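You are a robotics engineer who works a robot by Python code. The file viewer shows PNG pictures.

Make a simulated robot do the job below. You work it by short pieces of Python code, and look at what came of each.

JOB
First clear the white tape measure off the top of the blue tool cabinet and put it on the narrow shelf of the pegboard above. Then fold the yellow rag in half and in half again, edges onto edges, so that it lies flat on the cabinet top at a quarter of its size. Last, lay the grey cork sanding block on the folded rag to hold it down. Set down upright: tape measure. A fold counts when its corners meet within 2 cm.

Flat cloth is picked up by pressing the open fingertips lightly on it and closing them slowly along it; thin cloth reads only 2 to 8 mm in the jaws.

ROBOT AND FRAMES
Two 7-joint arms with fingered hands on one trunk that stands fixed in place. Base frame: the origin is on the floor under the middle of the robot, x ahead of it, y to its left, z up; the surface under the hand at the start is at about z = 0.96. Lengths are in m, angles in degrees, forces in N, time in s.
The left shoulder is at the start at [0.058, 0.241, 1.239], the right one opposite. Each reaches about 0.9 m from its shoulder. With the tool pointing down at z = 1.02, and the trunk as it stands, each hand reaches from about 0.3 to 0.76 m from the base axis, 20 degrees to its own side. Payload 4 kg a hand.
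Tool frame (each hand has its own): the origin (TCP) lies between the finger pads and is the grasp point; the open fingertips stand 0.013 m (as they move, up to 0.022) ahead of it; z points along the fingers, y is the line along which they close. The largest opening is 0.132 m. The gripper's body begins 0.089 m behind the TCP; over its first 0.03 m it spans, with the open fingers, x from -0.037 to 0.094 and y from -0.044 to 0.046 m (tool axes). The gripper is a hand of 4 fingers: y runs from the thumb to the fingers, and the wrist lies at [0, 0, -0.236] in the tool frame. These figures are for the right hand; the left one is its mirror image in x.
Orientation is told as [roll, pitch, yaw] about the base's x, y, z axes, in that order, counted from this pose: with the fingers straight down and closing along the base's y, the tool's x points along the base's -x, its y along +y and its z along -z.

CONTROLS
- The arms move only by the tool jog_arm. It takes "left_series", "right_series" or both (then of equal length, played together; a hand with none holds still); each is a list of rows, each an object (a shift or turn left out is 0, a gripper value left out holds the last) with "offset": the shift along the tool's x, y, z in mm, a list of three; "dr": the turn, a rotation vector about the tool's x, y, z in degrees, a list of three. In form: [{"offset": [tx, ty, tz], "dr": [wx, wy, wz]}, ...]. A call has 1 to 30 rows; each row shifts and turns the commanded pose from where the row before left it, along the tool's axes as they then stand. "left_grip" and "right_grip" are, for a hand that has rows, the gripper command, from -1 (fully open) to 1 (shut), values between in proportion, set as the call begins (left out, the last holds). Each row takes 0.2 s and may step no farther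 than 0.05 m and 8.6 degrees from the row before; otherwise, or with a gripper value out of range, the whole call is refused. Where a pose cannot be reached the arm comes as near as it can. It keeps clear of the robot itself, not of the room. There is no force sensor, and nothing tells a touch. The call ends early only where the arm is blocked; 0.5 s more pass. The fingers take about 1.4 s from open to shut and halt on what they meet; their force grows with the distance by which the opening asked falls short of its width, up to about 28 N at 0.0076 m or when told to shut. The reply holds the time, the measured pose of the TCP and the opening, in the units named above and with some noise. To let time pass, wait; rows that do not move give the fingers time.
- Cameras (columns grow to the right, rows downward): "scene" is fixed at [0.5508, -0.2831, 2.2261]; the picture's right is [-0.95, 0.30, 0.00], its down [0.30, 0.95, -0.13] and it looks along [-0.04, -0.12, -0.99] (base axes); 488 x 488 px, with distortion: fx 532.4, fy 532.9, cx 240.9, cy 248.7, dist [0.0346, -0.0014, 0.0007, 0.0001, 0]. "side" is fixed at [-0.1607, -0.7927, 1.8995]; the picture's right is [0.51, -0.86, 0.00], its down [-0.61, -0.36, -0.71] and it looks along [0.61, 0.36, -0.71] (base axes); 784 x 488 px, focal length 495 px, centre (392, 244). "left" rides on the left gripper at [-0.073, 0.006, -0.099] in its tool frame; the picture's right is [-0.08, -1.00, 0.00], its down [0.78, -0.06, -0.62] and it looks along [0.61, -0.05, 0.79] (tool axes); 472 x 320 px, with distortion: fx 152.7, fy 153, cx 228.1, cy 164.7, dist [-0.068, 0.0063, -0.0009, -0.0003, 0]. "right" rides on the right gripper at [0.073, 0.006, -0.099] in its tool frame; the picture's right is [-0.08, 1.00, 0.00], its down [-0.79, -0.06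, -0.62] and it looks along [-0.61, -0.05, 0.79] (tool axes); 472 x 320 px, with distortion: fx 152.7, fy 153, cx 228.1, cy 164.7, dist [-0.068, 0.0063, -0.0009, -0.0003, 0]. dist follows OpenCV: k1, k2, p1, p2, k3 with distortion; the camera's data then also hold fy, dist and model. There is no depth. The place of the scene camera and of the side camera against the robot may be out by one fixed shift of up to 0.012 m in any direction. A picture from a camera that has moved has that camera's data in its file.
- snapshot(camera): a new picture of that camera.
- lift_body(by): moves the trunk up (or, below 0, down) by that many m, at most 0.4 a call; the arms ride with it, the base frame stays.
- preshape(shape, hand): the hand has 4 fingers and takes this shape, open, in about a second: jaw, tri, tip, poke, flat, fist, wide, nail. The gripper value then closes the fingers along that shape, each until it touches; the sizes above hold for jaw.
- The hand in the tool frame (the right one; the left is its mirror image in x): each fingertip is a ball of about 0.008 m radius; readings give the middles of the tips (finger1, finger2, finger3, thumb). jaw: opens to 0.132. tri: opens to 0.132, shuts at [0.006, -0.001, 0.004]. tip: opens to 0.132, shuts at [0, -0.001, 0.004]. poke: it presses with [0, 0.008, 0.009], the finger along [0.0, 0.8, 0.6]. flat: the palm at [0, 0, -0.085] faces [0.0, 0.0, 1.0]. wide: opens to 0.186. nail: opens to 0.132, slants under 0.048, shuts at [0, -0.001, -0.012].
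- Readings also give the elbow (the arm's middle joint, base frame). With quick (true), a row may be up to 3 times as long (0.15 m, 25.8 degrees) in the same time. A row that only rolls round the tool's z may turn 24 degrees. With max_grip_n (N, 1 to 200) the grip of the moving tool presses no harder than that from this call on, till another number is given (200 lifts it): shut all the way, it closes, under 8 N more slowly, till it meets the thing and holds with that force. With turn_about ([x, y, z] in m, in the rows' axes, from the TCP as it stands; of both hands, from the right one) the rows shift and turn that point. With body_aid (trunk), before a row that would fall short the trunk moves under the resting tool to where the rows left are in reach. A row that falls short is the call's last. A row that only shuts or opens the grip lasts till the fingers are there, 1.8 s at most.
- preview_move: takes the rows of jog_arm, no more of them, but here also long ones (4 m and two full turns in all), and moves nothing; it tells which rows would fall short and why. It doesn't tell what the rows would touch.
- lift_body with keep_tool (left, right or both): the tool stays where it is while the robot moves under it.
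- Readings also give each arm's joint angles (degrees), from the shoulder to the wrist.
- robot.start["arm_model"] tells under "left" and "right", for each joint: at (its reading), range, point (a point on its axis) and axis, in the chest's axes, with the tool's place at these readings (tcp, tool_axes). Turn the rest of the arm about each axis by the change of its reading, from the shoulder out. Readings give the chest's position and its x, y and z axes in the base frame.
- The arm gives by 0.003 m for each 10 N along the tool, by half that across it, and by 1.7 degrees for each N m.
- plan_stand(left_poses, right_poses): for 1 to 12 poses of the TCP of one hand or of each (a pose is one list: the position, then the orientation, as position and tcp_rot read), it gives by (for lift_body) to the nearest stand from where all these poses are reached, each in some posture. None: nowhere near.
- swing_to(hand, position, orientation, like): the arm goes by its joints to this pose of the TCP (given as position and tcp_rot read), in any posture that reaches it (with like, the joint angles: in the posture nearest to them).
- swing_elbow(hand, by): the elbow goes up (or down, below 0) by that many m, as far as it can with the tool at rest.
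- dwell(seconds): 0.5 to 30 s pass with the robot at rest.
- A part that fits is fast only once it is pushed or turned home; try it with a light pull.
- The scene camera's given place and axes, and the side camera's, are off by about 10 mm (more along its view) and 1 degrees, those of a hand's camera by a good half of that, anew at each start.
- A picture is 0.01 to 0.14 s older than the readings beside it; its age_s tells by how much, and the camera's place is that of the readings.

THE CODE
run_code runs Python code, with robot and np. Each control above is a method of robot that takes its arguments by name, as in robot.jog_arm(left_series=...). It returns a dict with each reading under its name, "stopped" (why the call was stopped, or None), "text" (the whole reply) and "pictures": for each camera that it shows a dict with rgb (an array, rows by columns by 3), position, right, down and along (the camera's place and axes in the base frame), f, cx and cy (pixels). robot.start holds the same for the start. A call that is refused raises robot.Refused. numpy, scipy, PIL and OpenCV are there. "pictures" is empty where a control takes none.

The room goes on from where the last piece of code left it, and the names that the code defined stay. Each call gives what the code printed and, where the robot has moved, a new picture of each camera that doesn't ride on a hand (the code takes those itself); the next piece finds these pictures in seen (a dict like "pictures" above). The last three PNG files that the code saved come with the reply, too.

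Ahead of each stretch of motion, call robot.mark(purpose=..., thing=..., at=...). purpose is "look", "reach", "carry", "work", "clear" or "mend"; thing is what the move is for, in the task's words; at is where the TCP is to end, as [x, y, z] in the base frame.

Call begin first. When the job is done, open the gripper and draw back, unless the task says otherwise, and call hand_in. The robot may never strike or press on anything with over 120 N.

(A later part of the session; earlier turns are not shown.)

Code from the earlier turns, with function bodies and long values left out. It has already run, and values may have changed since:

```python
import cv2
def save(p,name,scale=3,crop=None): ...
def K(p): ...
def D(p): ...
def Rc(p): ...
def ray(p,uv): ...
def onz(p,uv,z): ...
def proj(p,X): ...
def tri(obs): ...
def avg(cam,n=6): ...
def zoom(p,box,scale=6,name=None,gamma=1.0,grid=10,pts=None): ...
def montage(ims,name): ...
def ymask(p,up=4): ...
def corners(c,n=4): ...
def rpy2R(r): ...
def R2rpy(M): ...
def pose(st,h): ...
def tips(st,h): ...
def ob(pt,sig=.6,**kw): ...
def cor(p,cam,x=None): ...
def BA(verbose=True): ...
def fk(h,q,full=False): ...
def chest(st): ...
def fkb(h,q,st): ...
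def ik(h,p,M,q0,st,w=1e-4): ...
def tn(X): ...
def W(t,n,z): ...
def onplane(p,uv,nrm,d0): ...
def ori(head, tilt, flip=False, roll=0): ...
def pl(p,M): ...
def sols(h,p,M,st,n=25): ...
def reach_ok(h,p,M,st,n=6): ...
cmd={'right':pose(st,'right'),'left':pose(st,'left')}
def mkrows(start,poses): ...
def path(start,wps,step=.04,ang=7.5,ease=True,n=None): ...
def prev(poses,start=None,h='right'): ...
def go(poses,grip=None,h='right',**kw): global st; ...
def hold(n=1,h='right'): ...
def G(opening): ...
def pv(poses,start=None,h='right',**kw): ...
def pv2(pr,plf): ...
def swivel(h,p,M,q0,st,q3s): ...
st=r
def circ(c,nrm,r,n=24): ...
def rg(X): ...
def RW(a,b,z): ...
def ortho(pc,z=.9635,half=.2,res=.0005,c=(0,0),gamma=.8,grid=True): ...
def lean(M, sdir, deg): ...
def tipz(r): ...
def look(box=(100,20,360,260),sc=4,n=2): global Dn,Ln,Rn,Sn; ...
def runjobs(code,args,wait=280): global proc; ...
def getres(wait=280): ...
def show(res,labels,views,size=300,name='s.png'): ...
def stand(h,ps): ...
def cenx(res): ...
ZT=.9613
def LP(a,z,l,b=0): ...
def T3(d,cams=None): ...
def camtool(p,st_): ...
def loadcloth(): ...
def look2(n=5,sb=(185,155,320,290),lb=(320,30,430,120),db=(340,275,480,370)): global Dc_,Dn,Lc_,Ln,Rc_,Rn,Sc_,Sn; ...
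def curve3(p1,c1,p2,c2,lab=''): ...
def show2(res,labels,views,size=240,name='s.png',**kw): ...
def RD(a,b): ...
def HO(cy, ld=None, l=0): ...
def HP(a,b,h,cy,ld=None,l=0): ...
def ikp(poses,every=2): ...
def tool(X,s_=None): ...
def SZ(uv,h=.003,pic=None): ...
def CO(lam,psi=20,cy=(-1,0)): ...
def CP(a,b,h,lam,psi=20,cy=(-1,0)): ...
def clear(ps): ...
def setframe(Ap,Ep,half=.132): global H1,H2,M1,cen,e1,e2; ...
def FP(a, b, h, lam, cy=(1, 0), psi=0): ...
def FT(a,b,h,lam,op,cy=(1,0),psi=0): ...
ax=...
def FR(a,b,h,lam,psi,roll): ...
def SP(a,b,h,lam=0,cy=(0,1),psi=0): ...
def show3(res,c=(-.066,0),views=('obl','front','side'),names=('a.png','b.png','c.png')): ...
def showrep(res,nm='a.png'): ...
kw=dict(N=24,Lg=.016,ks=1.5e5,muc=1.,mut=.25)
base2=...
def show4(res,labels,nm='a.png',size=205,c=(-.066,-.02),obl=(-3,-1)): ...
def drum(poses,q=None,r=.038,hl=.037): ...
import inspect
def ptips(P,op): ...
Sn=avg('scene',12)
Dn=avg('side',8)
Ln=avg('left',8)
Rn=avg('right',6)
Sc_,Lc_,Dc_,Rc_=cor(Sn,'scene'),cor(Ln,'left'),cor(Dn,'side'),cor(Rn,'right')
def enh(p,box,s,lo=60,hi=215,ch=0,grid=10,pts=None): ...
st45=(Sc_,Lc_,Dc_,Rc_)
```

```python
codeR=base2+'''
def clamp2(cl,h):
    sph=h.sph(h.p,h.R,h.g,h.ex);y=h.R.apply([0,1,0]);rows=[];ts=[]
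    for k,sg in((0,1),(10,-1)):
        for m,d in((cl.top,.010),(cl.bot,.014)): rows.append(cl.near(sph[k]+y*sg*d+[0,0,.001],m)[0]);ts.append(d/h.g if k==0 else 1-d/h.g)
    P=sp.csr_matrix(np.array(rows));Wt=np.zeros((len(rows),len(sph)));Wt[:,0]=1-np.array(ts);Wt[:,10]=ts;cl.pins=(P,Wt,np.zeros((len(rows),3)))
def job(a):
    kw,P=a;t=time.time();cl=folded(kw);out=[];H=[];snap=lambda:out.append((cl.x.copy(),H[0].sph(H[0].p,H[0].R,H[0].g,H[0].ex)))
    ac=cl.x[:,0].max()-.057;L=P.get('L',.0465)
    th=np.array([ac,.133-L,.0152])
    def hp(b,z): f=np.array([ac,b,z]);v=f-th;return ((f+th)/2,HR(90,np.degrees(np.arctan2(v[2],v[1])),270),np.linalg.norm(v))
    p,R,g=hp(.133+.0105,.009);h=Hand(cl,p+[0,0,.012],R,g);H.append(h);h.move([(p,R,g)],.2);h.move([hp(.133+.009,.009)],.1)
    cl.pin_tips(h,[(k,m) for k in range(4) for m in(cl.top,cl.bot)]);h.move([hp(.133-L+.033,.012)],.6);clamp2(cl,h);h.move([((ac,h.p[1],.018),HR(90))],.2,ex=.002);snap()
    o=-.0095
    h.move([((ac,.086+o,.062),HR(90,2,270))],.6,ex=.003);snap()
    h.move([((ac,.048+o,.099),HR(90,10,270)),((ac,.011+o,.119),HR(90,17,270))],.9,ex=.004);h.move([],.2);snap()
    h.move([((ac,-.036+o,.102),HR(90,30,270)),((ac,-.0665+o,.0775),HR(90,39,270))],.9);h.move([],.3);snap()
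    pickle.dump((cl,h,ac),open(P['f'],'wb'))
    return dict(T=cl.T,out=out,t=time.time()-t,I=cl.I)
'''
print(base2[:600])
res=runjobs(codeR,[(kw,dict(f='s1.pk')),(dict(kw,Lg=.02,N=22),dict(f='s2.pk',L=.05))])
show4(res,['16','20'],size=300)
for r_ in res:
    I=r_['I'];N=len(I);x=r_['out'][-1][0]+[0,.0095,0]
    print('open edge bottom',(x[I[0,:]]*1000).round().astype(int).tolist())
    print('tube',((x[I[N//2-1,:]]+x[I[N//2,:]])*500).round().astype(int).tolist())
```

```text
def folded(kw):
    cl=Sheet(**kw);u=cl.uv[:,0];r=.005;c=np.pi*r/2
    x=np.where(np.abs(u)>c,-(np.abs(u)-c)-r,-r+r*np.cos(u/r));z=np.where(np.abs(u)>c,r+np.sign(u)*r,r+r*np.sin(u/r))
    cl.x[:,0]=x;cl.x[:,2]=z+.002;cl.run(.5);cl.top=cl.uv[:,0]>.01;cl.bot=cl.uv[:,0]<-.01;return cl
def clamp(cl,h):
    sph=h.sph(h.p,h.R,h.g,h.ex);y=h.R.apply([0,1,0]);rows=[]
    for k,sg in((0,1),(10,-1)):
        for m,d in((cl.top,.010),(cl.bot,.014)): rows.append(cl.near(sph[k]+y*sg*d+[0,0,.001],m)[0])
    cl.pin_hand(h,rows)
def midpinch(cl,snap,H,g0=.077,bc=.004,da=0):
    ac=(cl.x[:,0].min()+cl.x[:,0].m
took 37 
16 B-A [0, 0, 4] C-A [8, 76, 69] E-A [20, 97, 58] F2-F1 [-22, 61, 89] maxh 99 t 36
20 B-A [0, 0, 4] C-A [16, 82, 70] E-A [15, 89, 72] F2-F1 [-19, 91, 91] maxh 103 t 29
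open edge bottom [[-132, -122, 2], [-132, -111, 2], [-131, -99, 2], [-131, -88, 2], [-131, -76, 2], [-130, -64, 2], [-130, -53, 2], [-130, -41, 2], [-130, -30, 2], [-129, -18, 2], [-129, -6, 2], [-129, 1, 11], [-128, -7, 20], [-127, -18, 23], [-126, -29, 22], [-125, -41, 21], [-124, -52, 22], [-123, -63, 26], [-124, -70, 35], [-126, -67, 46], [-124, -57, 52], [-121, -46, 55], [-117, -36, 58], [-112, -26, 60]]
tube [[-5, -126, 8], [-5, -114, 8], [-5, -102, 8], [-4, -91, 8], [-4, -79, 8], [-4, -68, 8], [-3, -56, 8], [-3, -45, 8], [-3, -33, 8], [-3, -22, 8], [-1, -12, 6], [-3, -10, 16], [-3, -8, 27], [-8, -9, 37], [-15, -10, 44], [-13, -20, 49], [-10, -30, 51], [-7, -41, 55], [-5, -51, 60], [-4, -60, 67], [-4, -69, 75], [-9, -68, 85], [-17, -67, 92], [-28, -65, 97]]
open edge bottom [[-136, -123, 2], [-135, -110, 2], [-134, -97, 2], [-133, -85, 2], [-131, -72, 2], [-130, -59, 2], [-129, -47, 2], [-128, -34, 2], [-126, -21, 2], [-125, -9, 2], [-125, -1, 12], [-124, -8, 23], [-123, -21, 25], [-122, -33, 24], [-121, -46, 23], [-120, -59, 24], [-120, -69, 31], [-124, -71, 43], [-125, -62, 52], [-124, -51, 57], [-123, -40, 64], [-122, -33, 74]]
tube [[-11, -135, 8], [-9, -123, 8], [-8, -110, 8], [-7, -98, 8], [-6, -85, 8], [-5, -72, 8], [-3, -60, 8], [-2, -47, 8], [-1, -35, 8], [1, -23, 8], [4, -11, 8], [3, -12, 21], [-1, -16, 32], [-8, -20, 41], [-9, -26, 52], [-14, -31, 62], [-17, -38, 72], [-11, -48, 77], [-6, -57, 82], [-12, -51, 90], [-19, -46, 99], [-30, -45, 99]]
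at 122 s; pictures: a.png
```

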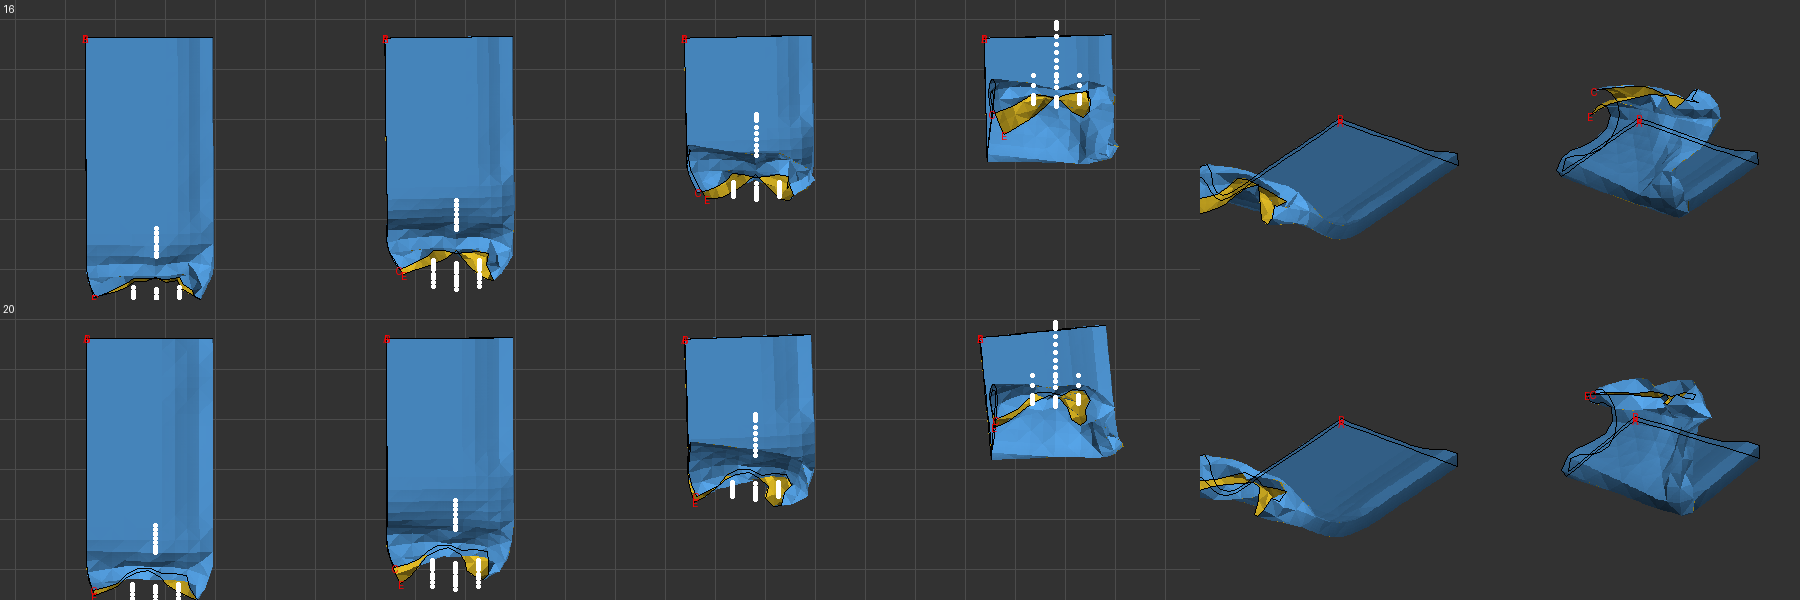

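```python
codeB=base2+'''
def job(a):
    P=a;t=time.time();cl,h,ac=pickle.load(open(P['f'],'rb'));out=[];snap=lambda:out.append((cl.x.copy(),h.sph(h.p,h.R,h.g,h.ex)))
    o=-.0095;be=P['be'];ze=P.get('z',.040);snap()
    h.move([((ac,(be-.0665)/2+o-.002,.059),HR(90,42,270)),((ac,be+o,ze),HR(90,45,270))],.7);h.move([],.2);snap();cl.pins=None
    h.move([((ac,be+o+.004,ze+.006),None)],.4,g=.045,ex=0);snap()
    h.move([((ac,be+o-.02,ze-.004),HR(90,30,270))],.4);snap()
    h.move([((ac,-.15,.034),HR(90,25,270))],.6);snap();h.move([((ac,-.17,.08),None)],.3);cl.run(.5);snap()
    return dict(T=cl.T,out=out,t=time.time()-t,I=cl.I)
'''
args=[dict(f='s1.pk',be=b) for b in(-.072,-.082,-.092)]+[dict(f='s2.pk',be=-.080)]
res=runjobs(codeB,args)
show4(res,[str(a['be']) for a in args],size=235,obl=(1,-1))
for r_ in res:
    I=r_['I'];N=len(I)
    for k in(0,1,-1):
        x=r_['out'][k][0]+[0,.0095,0];lo=x[:,2]<.035
        print(k,'tips open/mid/tube',[round(float(x[I[i,:]][x[I[i,:],2]<.035][:,1].max()),4) for i in(0,N//4,N//2-1)],'A',x[I[0,0]].round(3),'F1',x[I[N//2,0]].round(3))
```

```text
took 60 
-0.072 B-A [0, 0, 4] C-A [23, -27, 5] E-A [20, -13, 11] F2-F1 [10, -1, 26] maxh 45 t 31
-0.082 B-A [0, -1, 4] C-A [24, -26, 0] E-A [18, -16, 10] F2-F1 [14, -2, 23] maxh 45 t 31
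-0.092 B-A [0, 0, 4] C-A [19, -27, 1] E-A [13, -15, 10] F2-F1 [-2, -7, 37] maxh 47 t 29
-0.08 B-A [1, 0, 4] C-A [25, -21, 5] E-A [15, -3, 11] F2-F1 [-4, 7, 41] maxh 51 t 24
0 tips open/mid/tube [0.0006, 0.0015, -0.0029] A [-0.132 -0.122  0.002] F1 [-0.006 -0.126  0.013]
1 tips open/mid/tube [0.005, 0.002, -0.0072] A [-0.137 -0.118  0.002] F1 [-0.011 -0.125  0.013]
-1 tips open/mid/tube [0.0039, 0.0015, -0.0068] A [-0.137 -0.118  0.002] F1 [-0.011 -0.125  0.013]
0 tips open/mid/tube [0.0006, 0.0015, -0.0029] A [-0.132 -0.122  0.002] F1 [-0.006 -0.126  0.013]
1 tips open/mid/tube [0.0024, 0.0012, -0.0077] A [-0.134 -0.121  0.002] F1 [-0.008 -0.126  0.013]
-1 tips open/mid/tube [-0.0001, -0.0004, -0.0074] A [-0.134 -0.121  0.002] F1 [-0.008 -0.125  0.013]
0 tips open/mid/tube [0.0006, 0.0015, -0.0029] A [-0.132 -0.122  0.002] F1 [-0.006 -0.126  0.013]
1 tips open/mid/tube [-0.0002, -0.0023, -0.0106] A [-0.134 -0.122  0.002] F1 [-0.008 -0.127  0.013]
-1 tips open/mid/tube [-0.0008, -0.0019, -0.01] A [-0.134 -0.122  0.002] F1 [-0.007 -0.127  0.013]
0 tips open/mid/tube [-0.0012, -0.004, -0.0073] A [-0.136 -0.123  0.002] F1 [-0.011 -0.135  0.015]
1 tips open/mid/tube [0.0003, -0.003, -0.0092] A [-0.138 -0.122  0.002] F1 [-0.013 -0.136  0.015]
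-1 tips open/mid/tube [0.0041, 0.0024, -0.0042] A [-0.137 -0.12   0.002] F1 [-0.011 -0.132  0.015]
at 122 s; pictures: a.png
```

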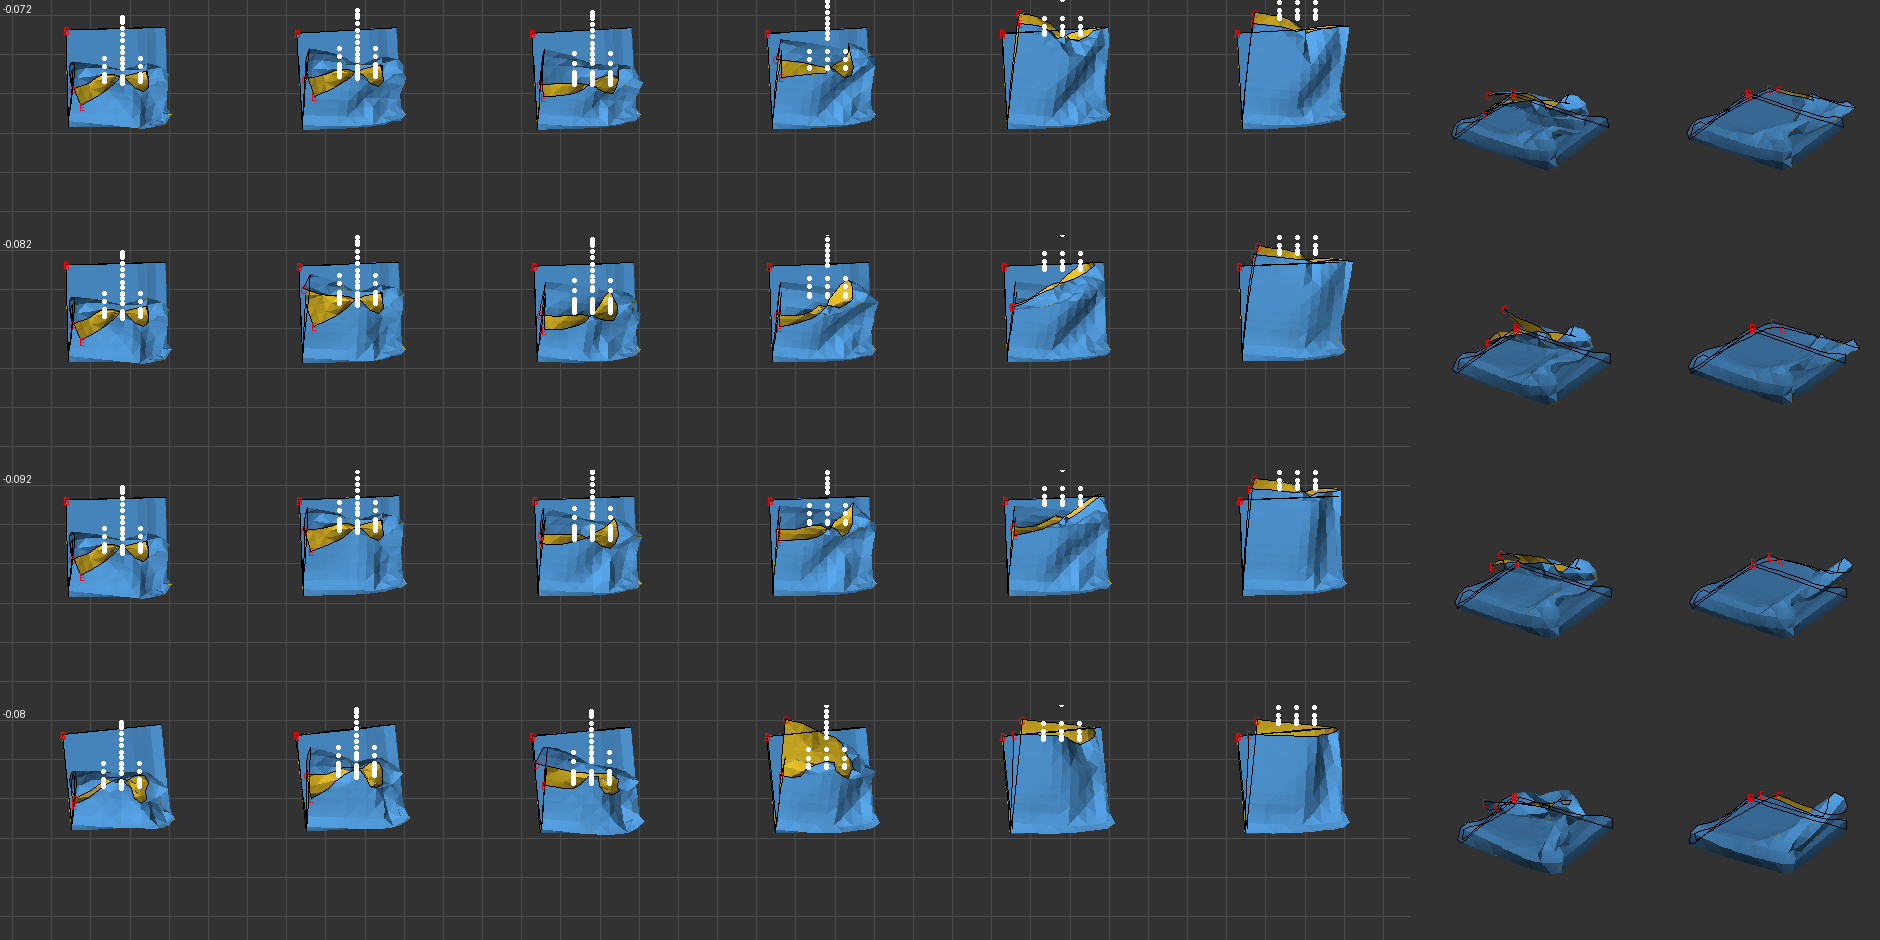

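```python
ps=path(cmd['right'],[SP(-.06,-.075,.050,41)],step=.010,ang=4.5)
print(len(ps),pv(ps))
r=go(ps)
print((np.array(tipz(st))-[0,0,ZT]).round(4))
look2(sb=(215,175,335,295),lb=(315,50,405,135),db=(330,265,450,375))
zoom(Rn,(60,30,330,240),5,'c.png',gamma=.8,grid=10)
def outline(pic,h,thr=None):
    a=np.asarray(pic['rgb'],float);y=(a[...,0]+a[...,1])/2-a[...,2]
    y4=cv2.resize(y.astype(np.float32),None,fx=4,fy=4,interpolation=cv2.INTER_CUBIC)
    m=(y4>(thr or 40)).astype(np.uint8);n,lab,stt,_=cv2.connectedComponentsWithStats(m)
    u0=proj(pic,RW(-.04,-.03,ZT+.02)[None])[0];k=lab[int(u0[1]*4),int(u0[0]*4)]
    c=max(cv2.findContours((lab==k).astype(np.uint8),cv2.RETR_EXTERNAL,cv2.CHAIN_APPROX_NONE)[0],key=len)[:,0]
    uv=(c+.5)/4-.5;return np.array([rg(onz(pic,u,ZT+h)) for u in uv[::2]])[:,:2]
def foldline(pic,h=.012):
    O=outline(pic,h);return [(a,round(float(O[np.abs(O[:,0]-a)<.002,1].max()),4)) for a in(-.135,-.12,-.1,-.08,-.06,-.04,-.02,-.01) if (np.abs(O[:,0]-a)<.002).any()]
print(foldline(st45[0]));print(foldline(Sc_))
```

```text
5 every row is in reach
t 123.4 stopped None pos [ 0.4089 -0.4302  1.0115] err mm [0.5 1.9 0.2] rot err [ 0.2 -0.  -0.1] open 0.0083 q [105.3, 69.2, 64.7, 135.0, -123.3, -108.0, 136.2] elbow [0.2067, -0.5515, 1.2601] chest [0.0386, -0.0001, 1.2385]
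[[-0.0362 -0.0695  0.0513]
 [-0.0588 -0.062   0.0547]
 [-0.0819 -0.0679  0.0523]
 [-0.0588 -0.0841  0.0428]]
[(-0.135, -0.0042), (-0.12, -0.0041), (-0.1, -0.0028), (-0.08, -0.0008), (-0.06, 0.0002), (-0.04, 0.0005), (-0.02, -0.0002), (-0.01, -0.0011)]
[(-0.135, -0.0042), (-0.12, -0.0045), (-0.1, -0.0036), (-0.08, -0.0017), (-0.06, -0.0009), (-0.04, -0.0002), (-0.02, -0.0006), (-0.01, -0.0016)]
at 123 s; pictures: scene, side, a.png, b.png, c.png
```

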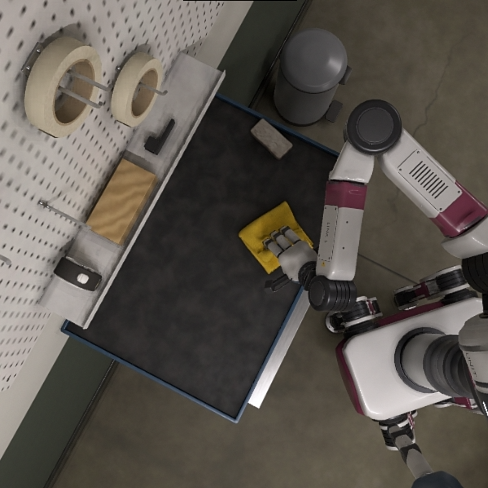

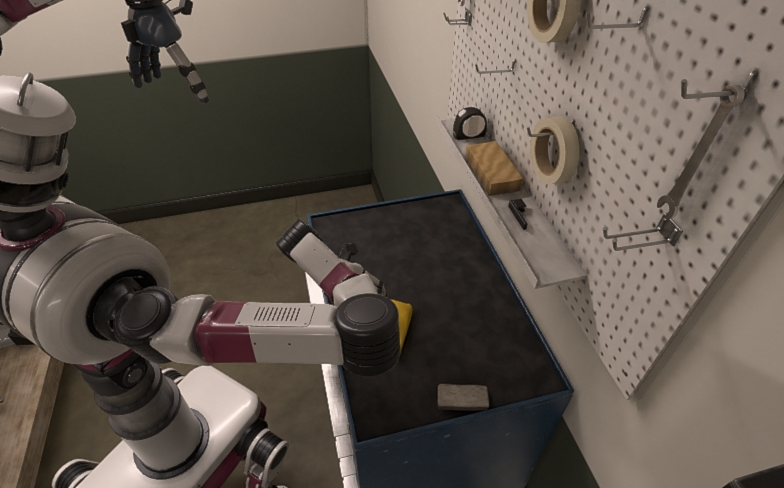

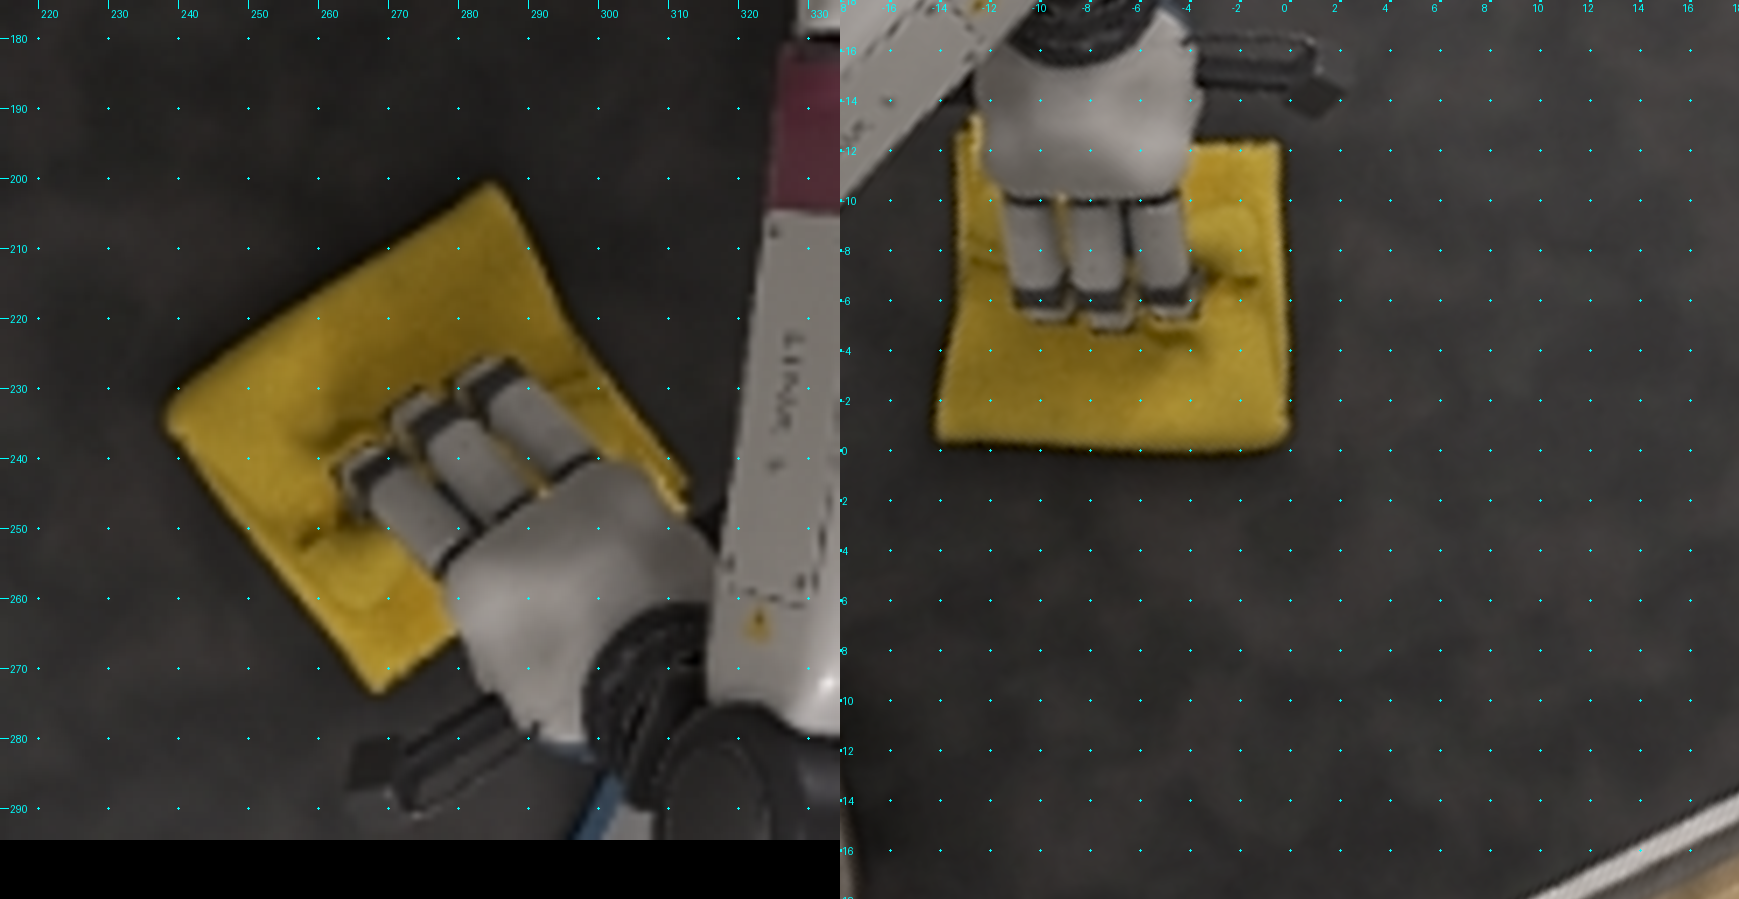

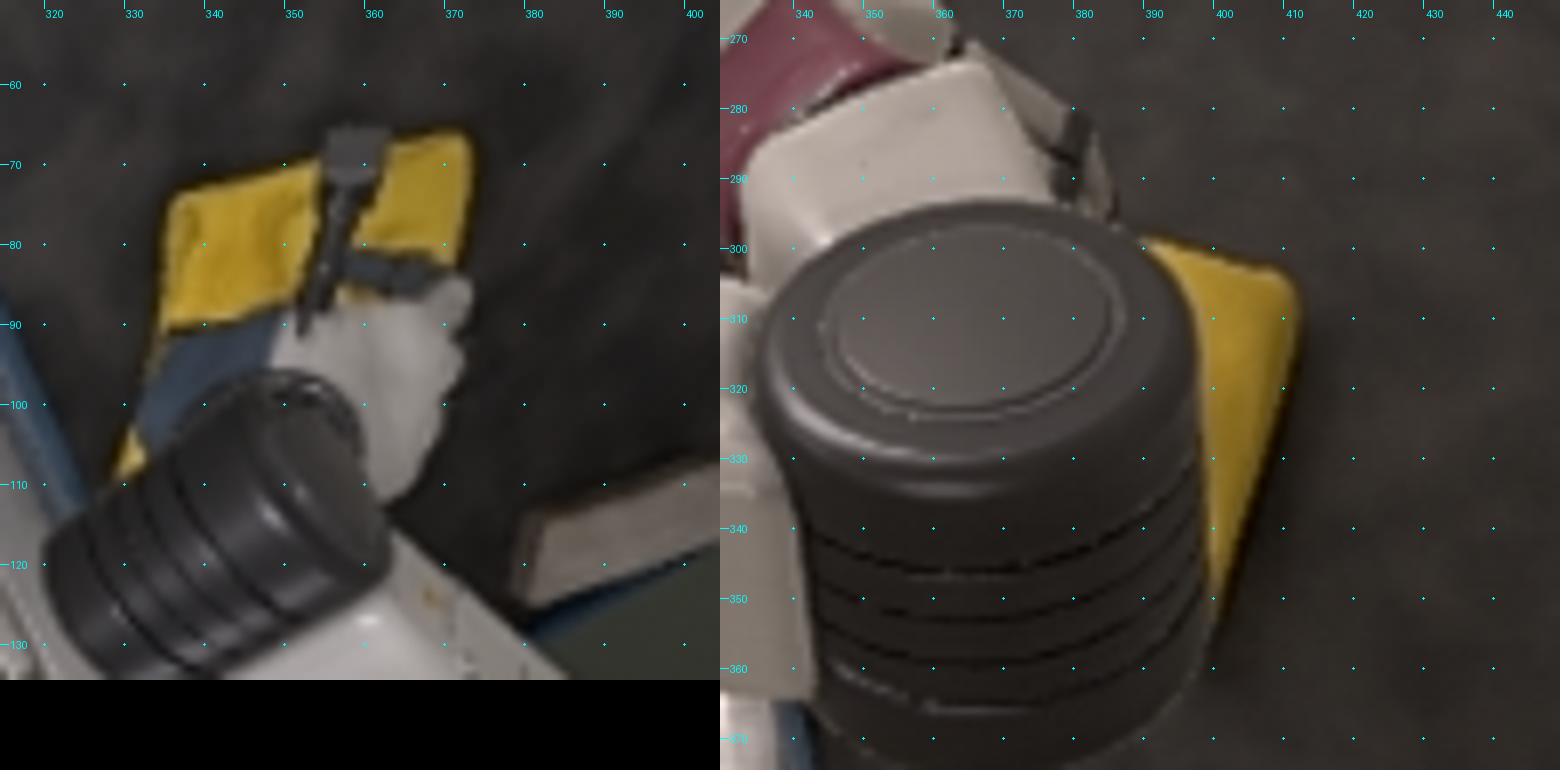

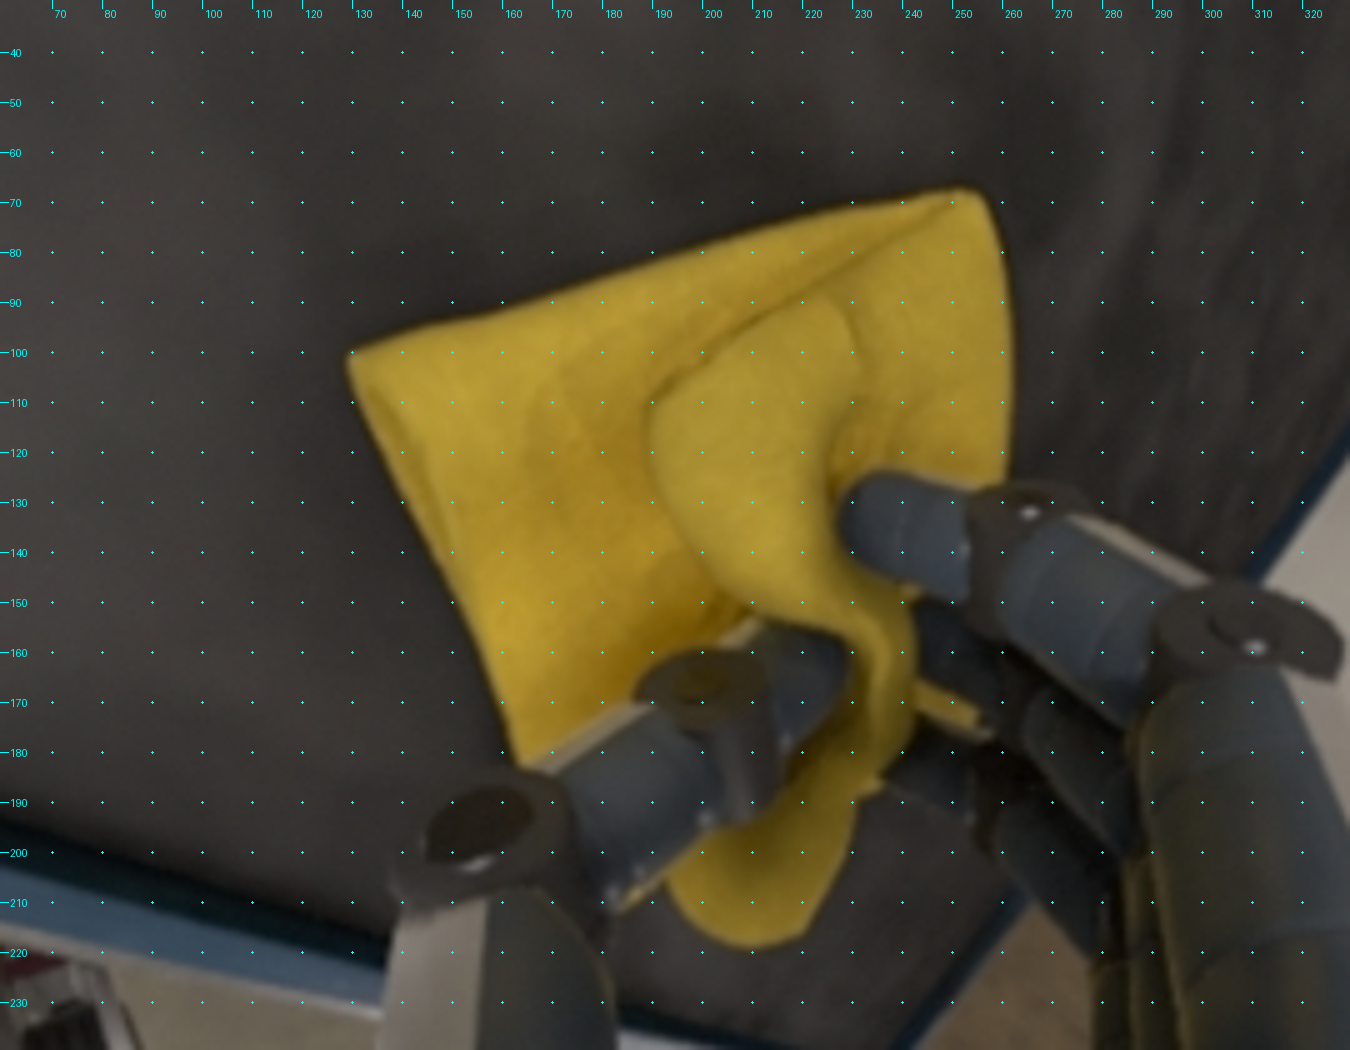

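```python
Sn=avg('scene',16);Dn=avg('side',4);Ln=avg('left',10);Rn=avg('right',6)
Sc_,Lc_,Dc_,Rc_=cor(Sn,'scene'),cor(Ln,'left'),cor(Dn,'side'),cor(Rn,'right')
st46=(Sc_,Lc_,Dc_,Rc_)
montage([enh(Sn,(275,195,320,255),16,lo=60,hi=200),enh(Sn,(232,225,282,280),16,lo=90,hi=220)],'a.png')
enh(Ln,(325,58,380,115),16,lo=90,hi=220).save('b.png')
enh(Rn,(120,55,280,230),6,lo=70,hi=200).save('c.png')
```

```text
at 123 s; pictures: a.png, b.png, c.png
```

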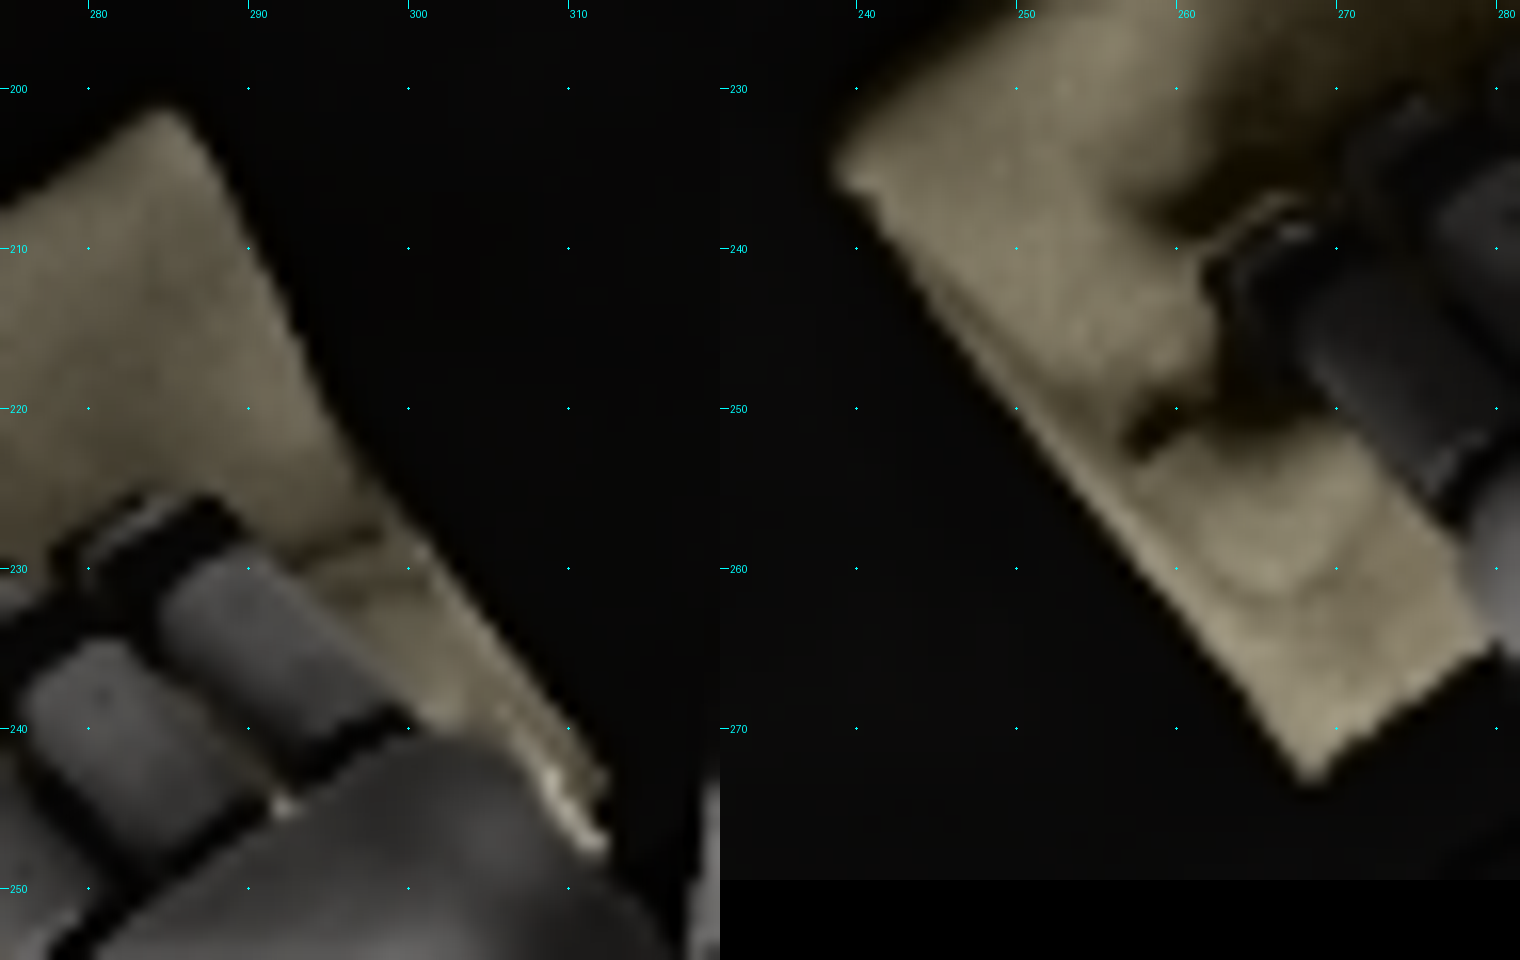

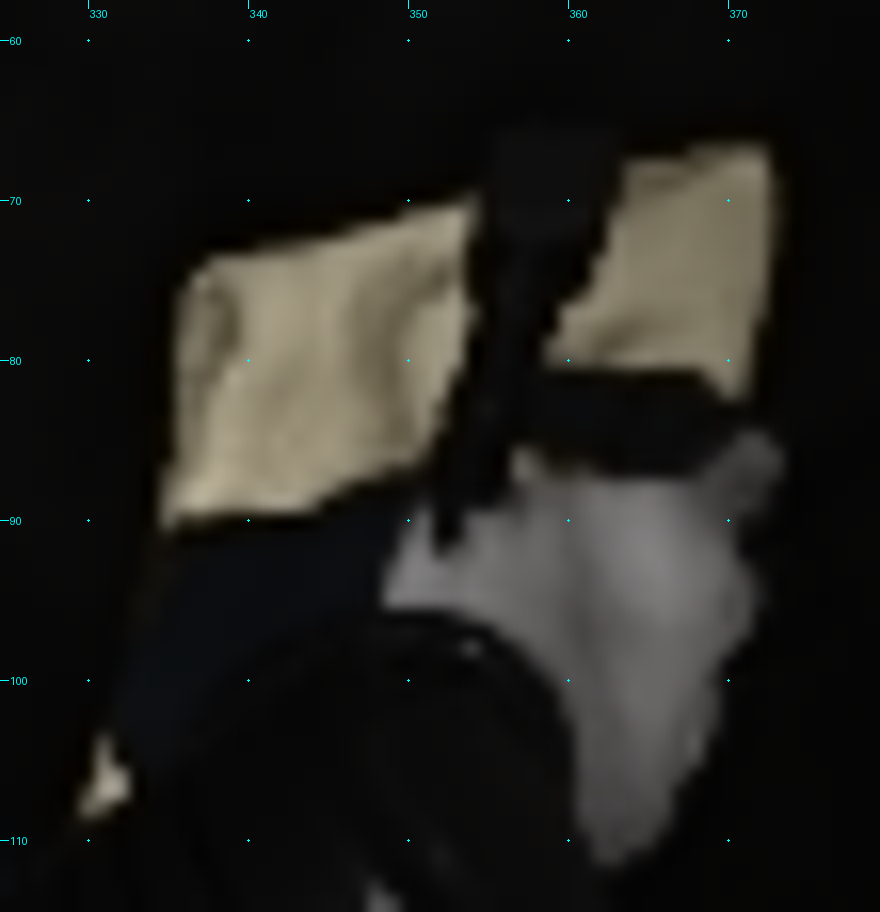

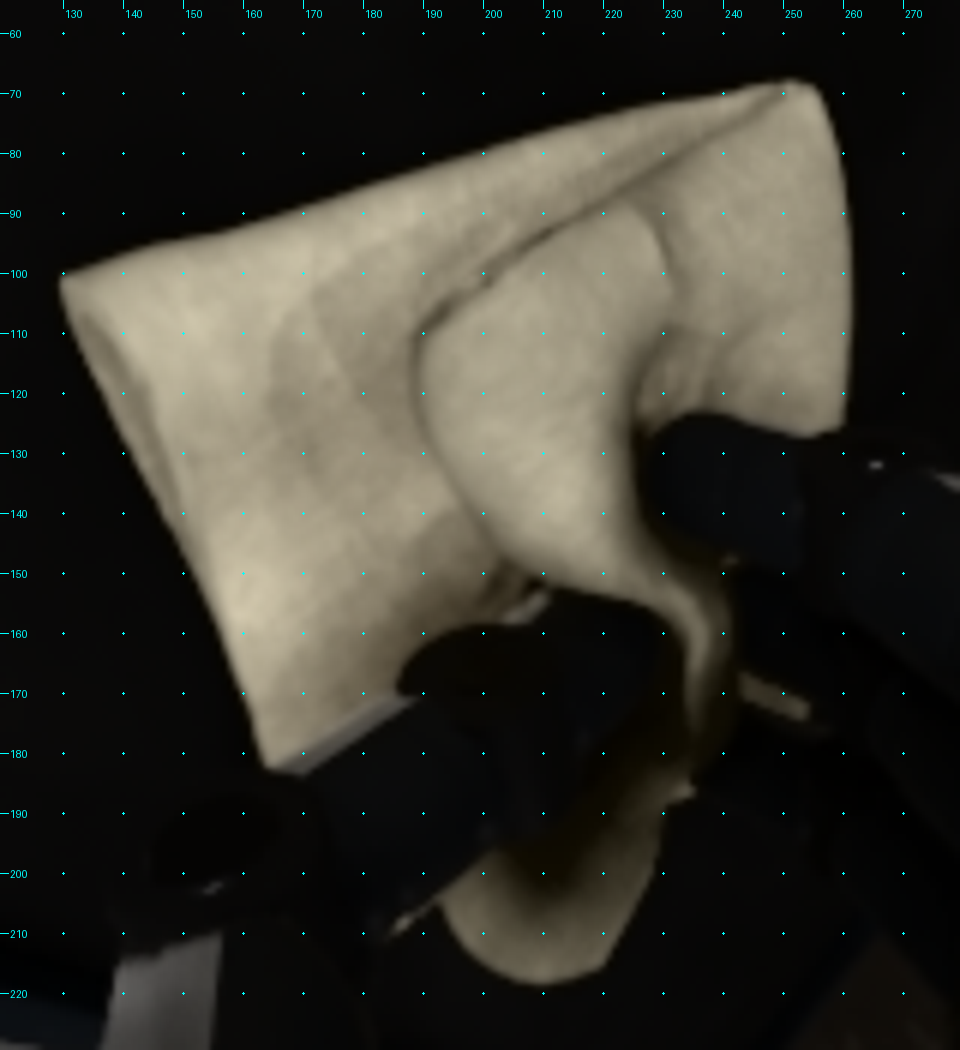

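```python
codeC=base2+'''
def job(a):
    P=a;t=time.time();cl,h,ac=pickle.load(open(P['f'],'rb'));out=[];snap=lambda:out.append((cl.x.copy(),h.sph(h.p,h.R,h.g,h.ex)))
    o=-.0095;W=lambda L:[((ac+P.get('da',0)*(b<-.05),b+o,z),HR(90,l,270)) for b,z,l in L]
    h.move(W([(-.073,.051,41)]),.4);snap()
    for L,T in P['st']: h.move(W(L),T);h.move([],.15);snap()
    be,ze=h.p[1],h.p[2];cl.pins=None
    h.move([((ac,be+.004,ze+.006),None)],.4,g=.045,ex=0)
    h.move([((ac,be-.02,.036),HR(90,30,270)),((ac,-.15,.034),HR(90,25,270))],.9);h.move([((ac,-.17,.08),None)],.3);cl.run(.5);snap()
    return dict(T=cl.T,out=out,t=time.time()-t,I=cl.I)
'''
up=[(-.05,.08,34),(-.01,.098,24)]
fin=lambda r:([(-.035,r*.88+.006,30),(-.062,r*.62+.008,38),(-.078,.042,42)],1.0)
args=[dict(f='s1.pk',st=[([(-.055,.048,41)],.4),([(-.080,.042,42)],.4)]),
 dict(f='s1.pk',st=[(up+[(.035,.092,14)],1.2),([(.008,.105,19)],.5),fin(.1)]),
 dict(f='s1.pk',st=[(up+[(.055,.082,10)],1.4),([(.035,.098,13),(.008,.105,19)],.7),fin(.1)]),
 dict(f='s1.pk',st=[(up+[(.005,.085,20)],1.0),([(-.01,.085,24)],.3),fin(.088)])]
res=runjobs(codeC,args)
show4(res,['M1','M3a','M3b','M2'],size=260,obl=(1,-1))
def tipsum(res):
  for r_ in res:
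    I=r_['I'];N=len(I);print('--')
    for k in range(len(r_['out'])):
        x=r_['out'][k][0]+[0,.0095,0];A=x[I[0,0]];F=x[I[N//2,0]]
        print(k,'len open/mid/tube',[round(float(x[I[i,:]][x[I[i,:],2]<.03][:,1].max()-x[I[i,0],1]),4) for i in(0,N//4,N//2-1)],'A',A.round(3),'F1',F.round(3))
tipsum(res)
```

```text
took 98 
M1 B-A [0, 0, 4] C-A [25, -26, 4] E-A [19, -13, 10] F2-F1 [10, -1, 26] maxh 45 t 36
M3a B-A [0, 0, 4] C-A [24, -20, 5] E-A [19, -9, 11] F2-F1 [9, 5, 30] maxh 41 t 51
M3b B-A [0, 0, 4] C-A [37, -15, 8] E-A [31, 1, 12] F2-F1 [27, 29, 24] maxh 38 t 54
M2 B-A [0, 0, 4] C-A [39, -11, 8] E-A [33, 6, 12] F2-F1 [29, 36, 24] maxh 38 t 46
--
0 len open/mid/tube [0.1231, 0.1251, 0.1188] A [-0.132 -0.122  0.002] F1 [-0.006 -0.126  0.013]
1 len open/mid/tube [0.1231, 0.1252, 0.1184] A [-0.132 -0.122  0.002] F1 [-0.006 -0.126  0.013]
2 len open/mid/tube [0.1231, 0.1243, 0.1184] A [-0.133 -0.122  0.002] F1 [-0.007 -0.126  0.013]
3 len open/mid/tube [0.1216, 0.1235, 0.1186] A [-0.133 -0.122  0.002] F1 [-0.007 -0.126  0.013]
--
0 len open/mid/tube [0.1231, 0.1251, 0.1188] A [-0.132 -0.122  0.002] F1 [-0.006 -0.126  0.013]
1 len open/mid/tube [0.1538, 0.1521, 0.1632] A [-0.132 -0.122  0.002] F1 [-0.006 -0.126  0.013]
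2 len open/mid/tube [0.1375, 0.1381, 0.1476] A [-0.132 -0.122  0.002] F1 [-0.006 -0.126  0.013]
3 len open/mid/tube [0.1244, 0.1304, 0.1273] A [-0.138 -0.122  0.002] F1 [-0.012 -0.131  0.013]
4 len open/mid/tube [0.1224, 0.1254, 0.1268] A [-0.138 -0.122  0.002] F1 [-0.012 -0.132  0.013]
--
0 len open/mid/tube [0.1231, 0.1251, 0.1188] A [-0.132 -0.122  0.002] F1 [-0.006 -0.126  0.013]
1 len open/mid/tube [0.1677, 0.1621, 0.1691] A [-0.132 -0.122  0.002] F1 [-0.006 -0.126  0.013]
2 len open/mid/tube [0.14, 0.1405, 0.1475] A [-0.132 -0.122  0.002] F1 [-0.006 -0.126  0.013]
3 len open/mid/tube [0.125, 0.1309, 0.1299] A [-0.14  -0.122  0.002] F1 [-0.015 -0.134  0.013]
4 len open/mid/tube [0.1278, 0.1343, 0.1379] A [-0.14  -0.122  0.002] F1 [-0.015 -0.134  0.013]
--
0 len open/mid/tube [0.1231, 0.1251, 0.1188] A [-0.132 -0.122  0.002] F1 [-0.006 -0.126  0.013]
1 len open/mid/tube [0.1479, 0.15, 0.158] A [-0.132 -0.122  0.002] F1 [-0.006 -0.126  0.013]
2 len open/mid/tube [0.1437, 0.1476, 0.1548] A [-0.132 -0.122  0.002] F1 [-0.006 -0.126  0.013]
3 len open/mid/tube [0.1309, 0.1339, 0.1343] A [-0.143 -0.126  0.002] F1 [-0.018 -0.141  0.013]
4 len open/mid/tube [0.1317, 0.1363, 0.1416] A [-0.143 -0.126  0.002] F1 [-0.018 -0.14   0.013]
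at 123 s; pictures: a.png
```

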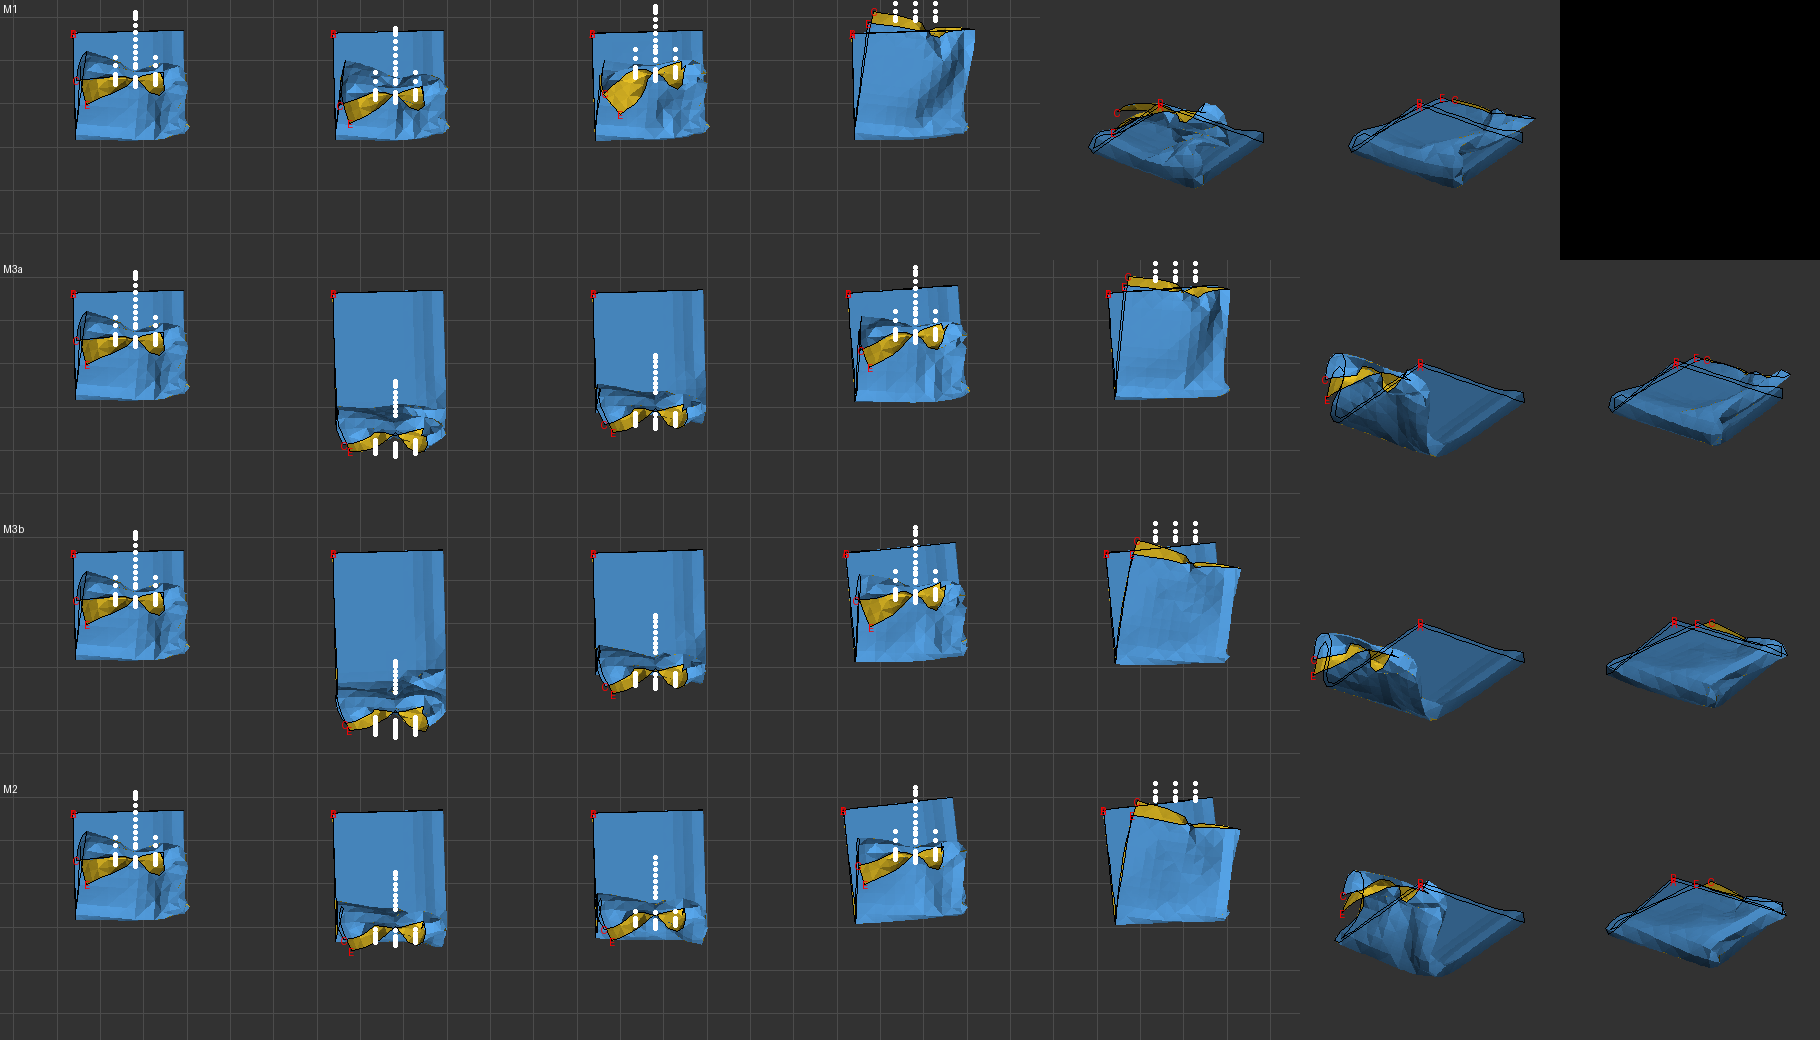

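```python
S0c=cor(robot.start['pictures']['scene'],'scene')
def cont(pic,h,seed,thr=40):
    a=np.asarray(pic['rgb'],float);y=(a[...,0]+a[...,1])/2-a[...,2]
    y4=cv2.resize(cv2.GaussianBlur(y.astype(np.float32),(0,0),.5),None,fx=4,fy=4,interpolation=cv2.INTER_CUBIC)
    m=(y4>thr).astype(np.uint8);n,lab,stt,_=cv2.connectedComponentsWithStats(m)
    u0=proj(pic,seed[None])[0];k=lab[int(u0[1]*4),int(u0[0]*4)]
    c=max(cv2.findContours((lab==k).astype(np.uint8),cv2.RETR_EXTERNAL,cv2.CHAIN_APPROX_NONE)[0],key=len)[:,0]
    uv=(c+.5)/4-.5;return np.array([rg(onz(pic,u,ZT+h)) for u in uv[::2]])[:,:2]
O=cont(S0c,.003,RW(0,0,ZT))
ap=cv2.approxPolyDP((O*1e4).astype(np.int32),150,True)[:,0]/1e4;print(ap,np.linalg.norm(ap-np.roll(ap,1,0),axis=1))
import matplotlib;matplotlib.use('Agg');import matplotlib.pyplot as plt
fig,ax=plt.subplots(figsize=(9,9));ax.plot(*O.T);ax.plot(*cont(Sc_,.012,RW(-.04,-.02,ZT)).T);ax.set_aspect(1);ax.invert_yaxis();ax.grid();fig.savefig('a.png')
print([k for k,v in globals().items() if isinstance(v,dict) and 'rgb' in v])
```

```text
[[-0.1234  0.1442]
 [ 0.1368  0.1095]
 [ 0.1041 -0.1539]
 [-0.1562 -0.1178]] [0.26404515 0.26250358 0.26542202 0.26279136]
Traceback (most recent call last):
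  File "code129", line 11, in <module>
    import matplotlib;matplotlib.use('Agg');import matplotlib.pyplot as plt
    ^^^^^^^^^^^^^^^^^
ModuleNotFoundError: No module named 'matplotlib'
at 123 s; pictures: none, as the robot has not moved
```

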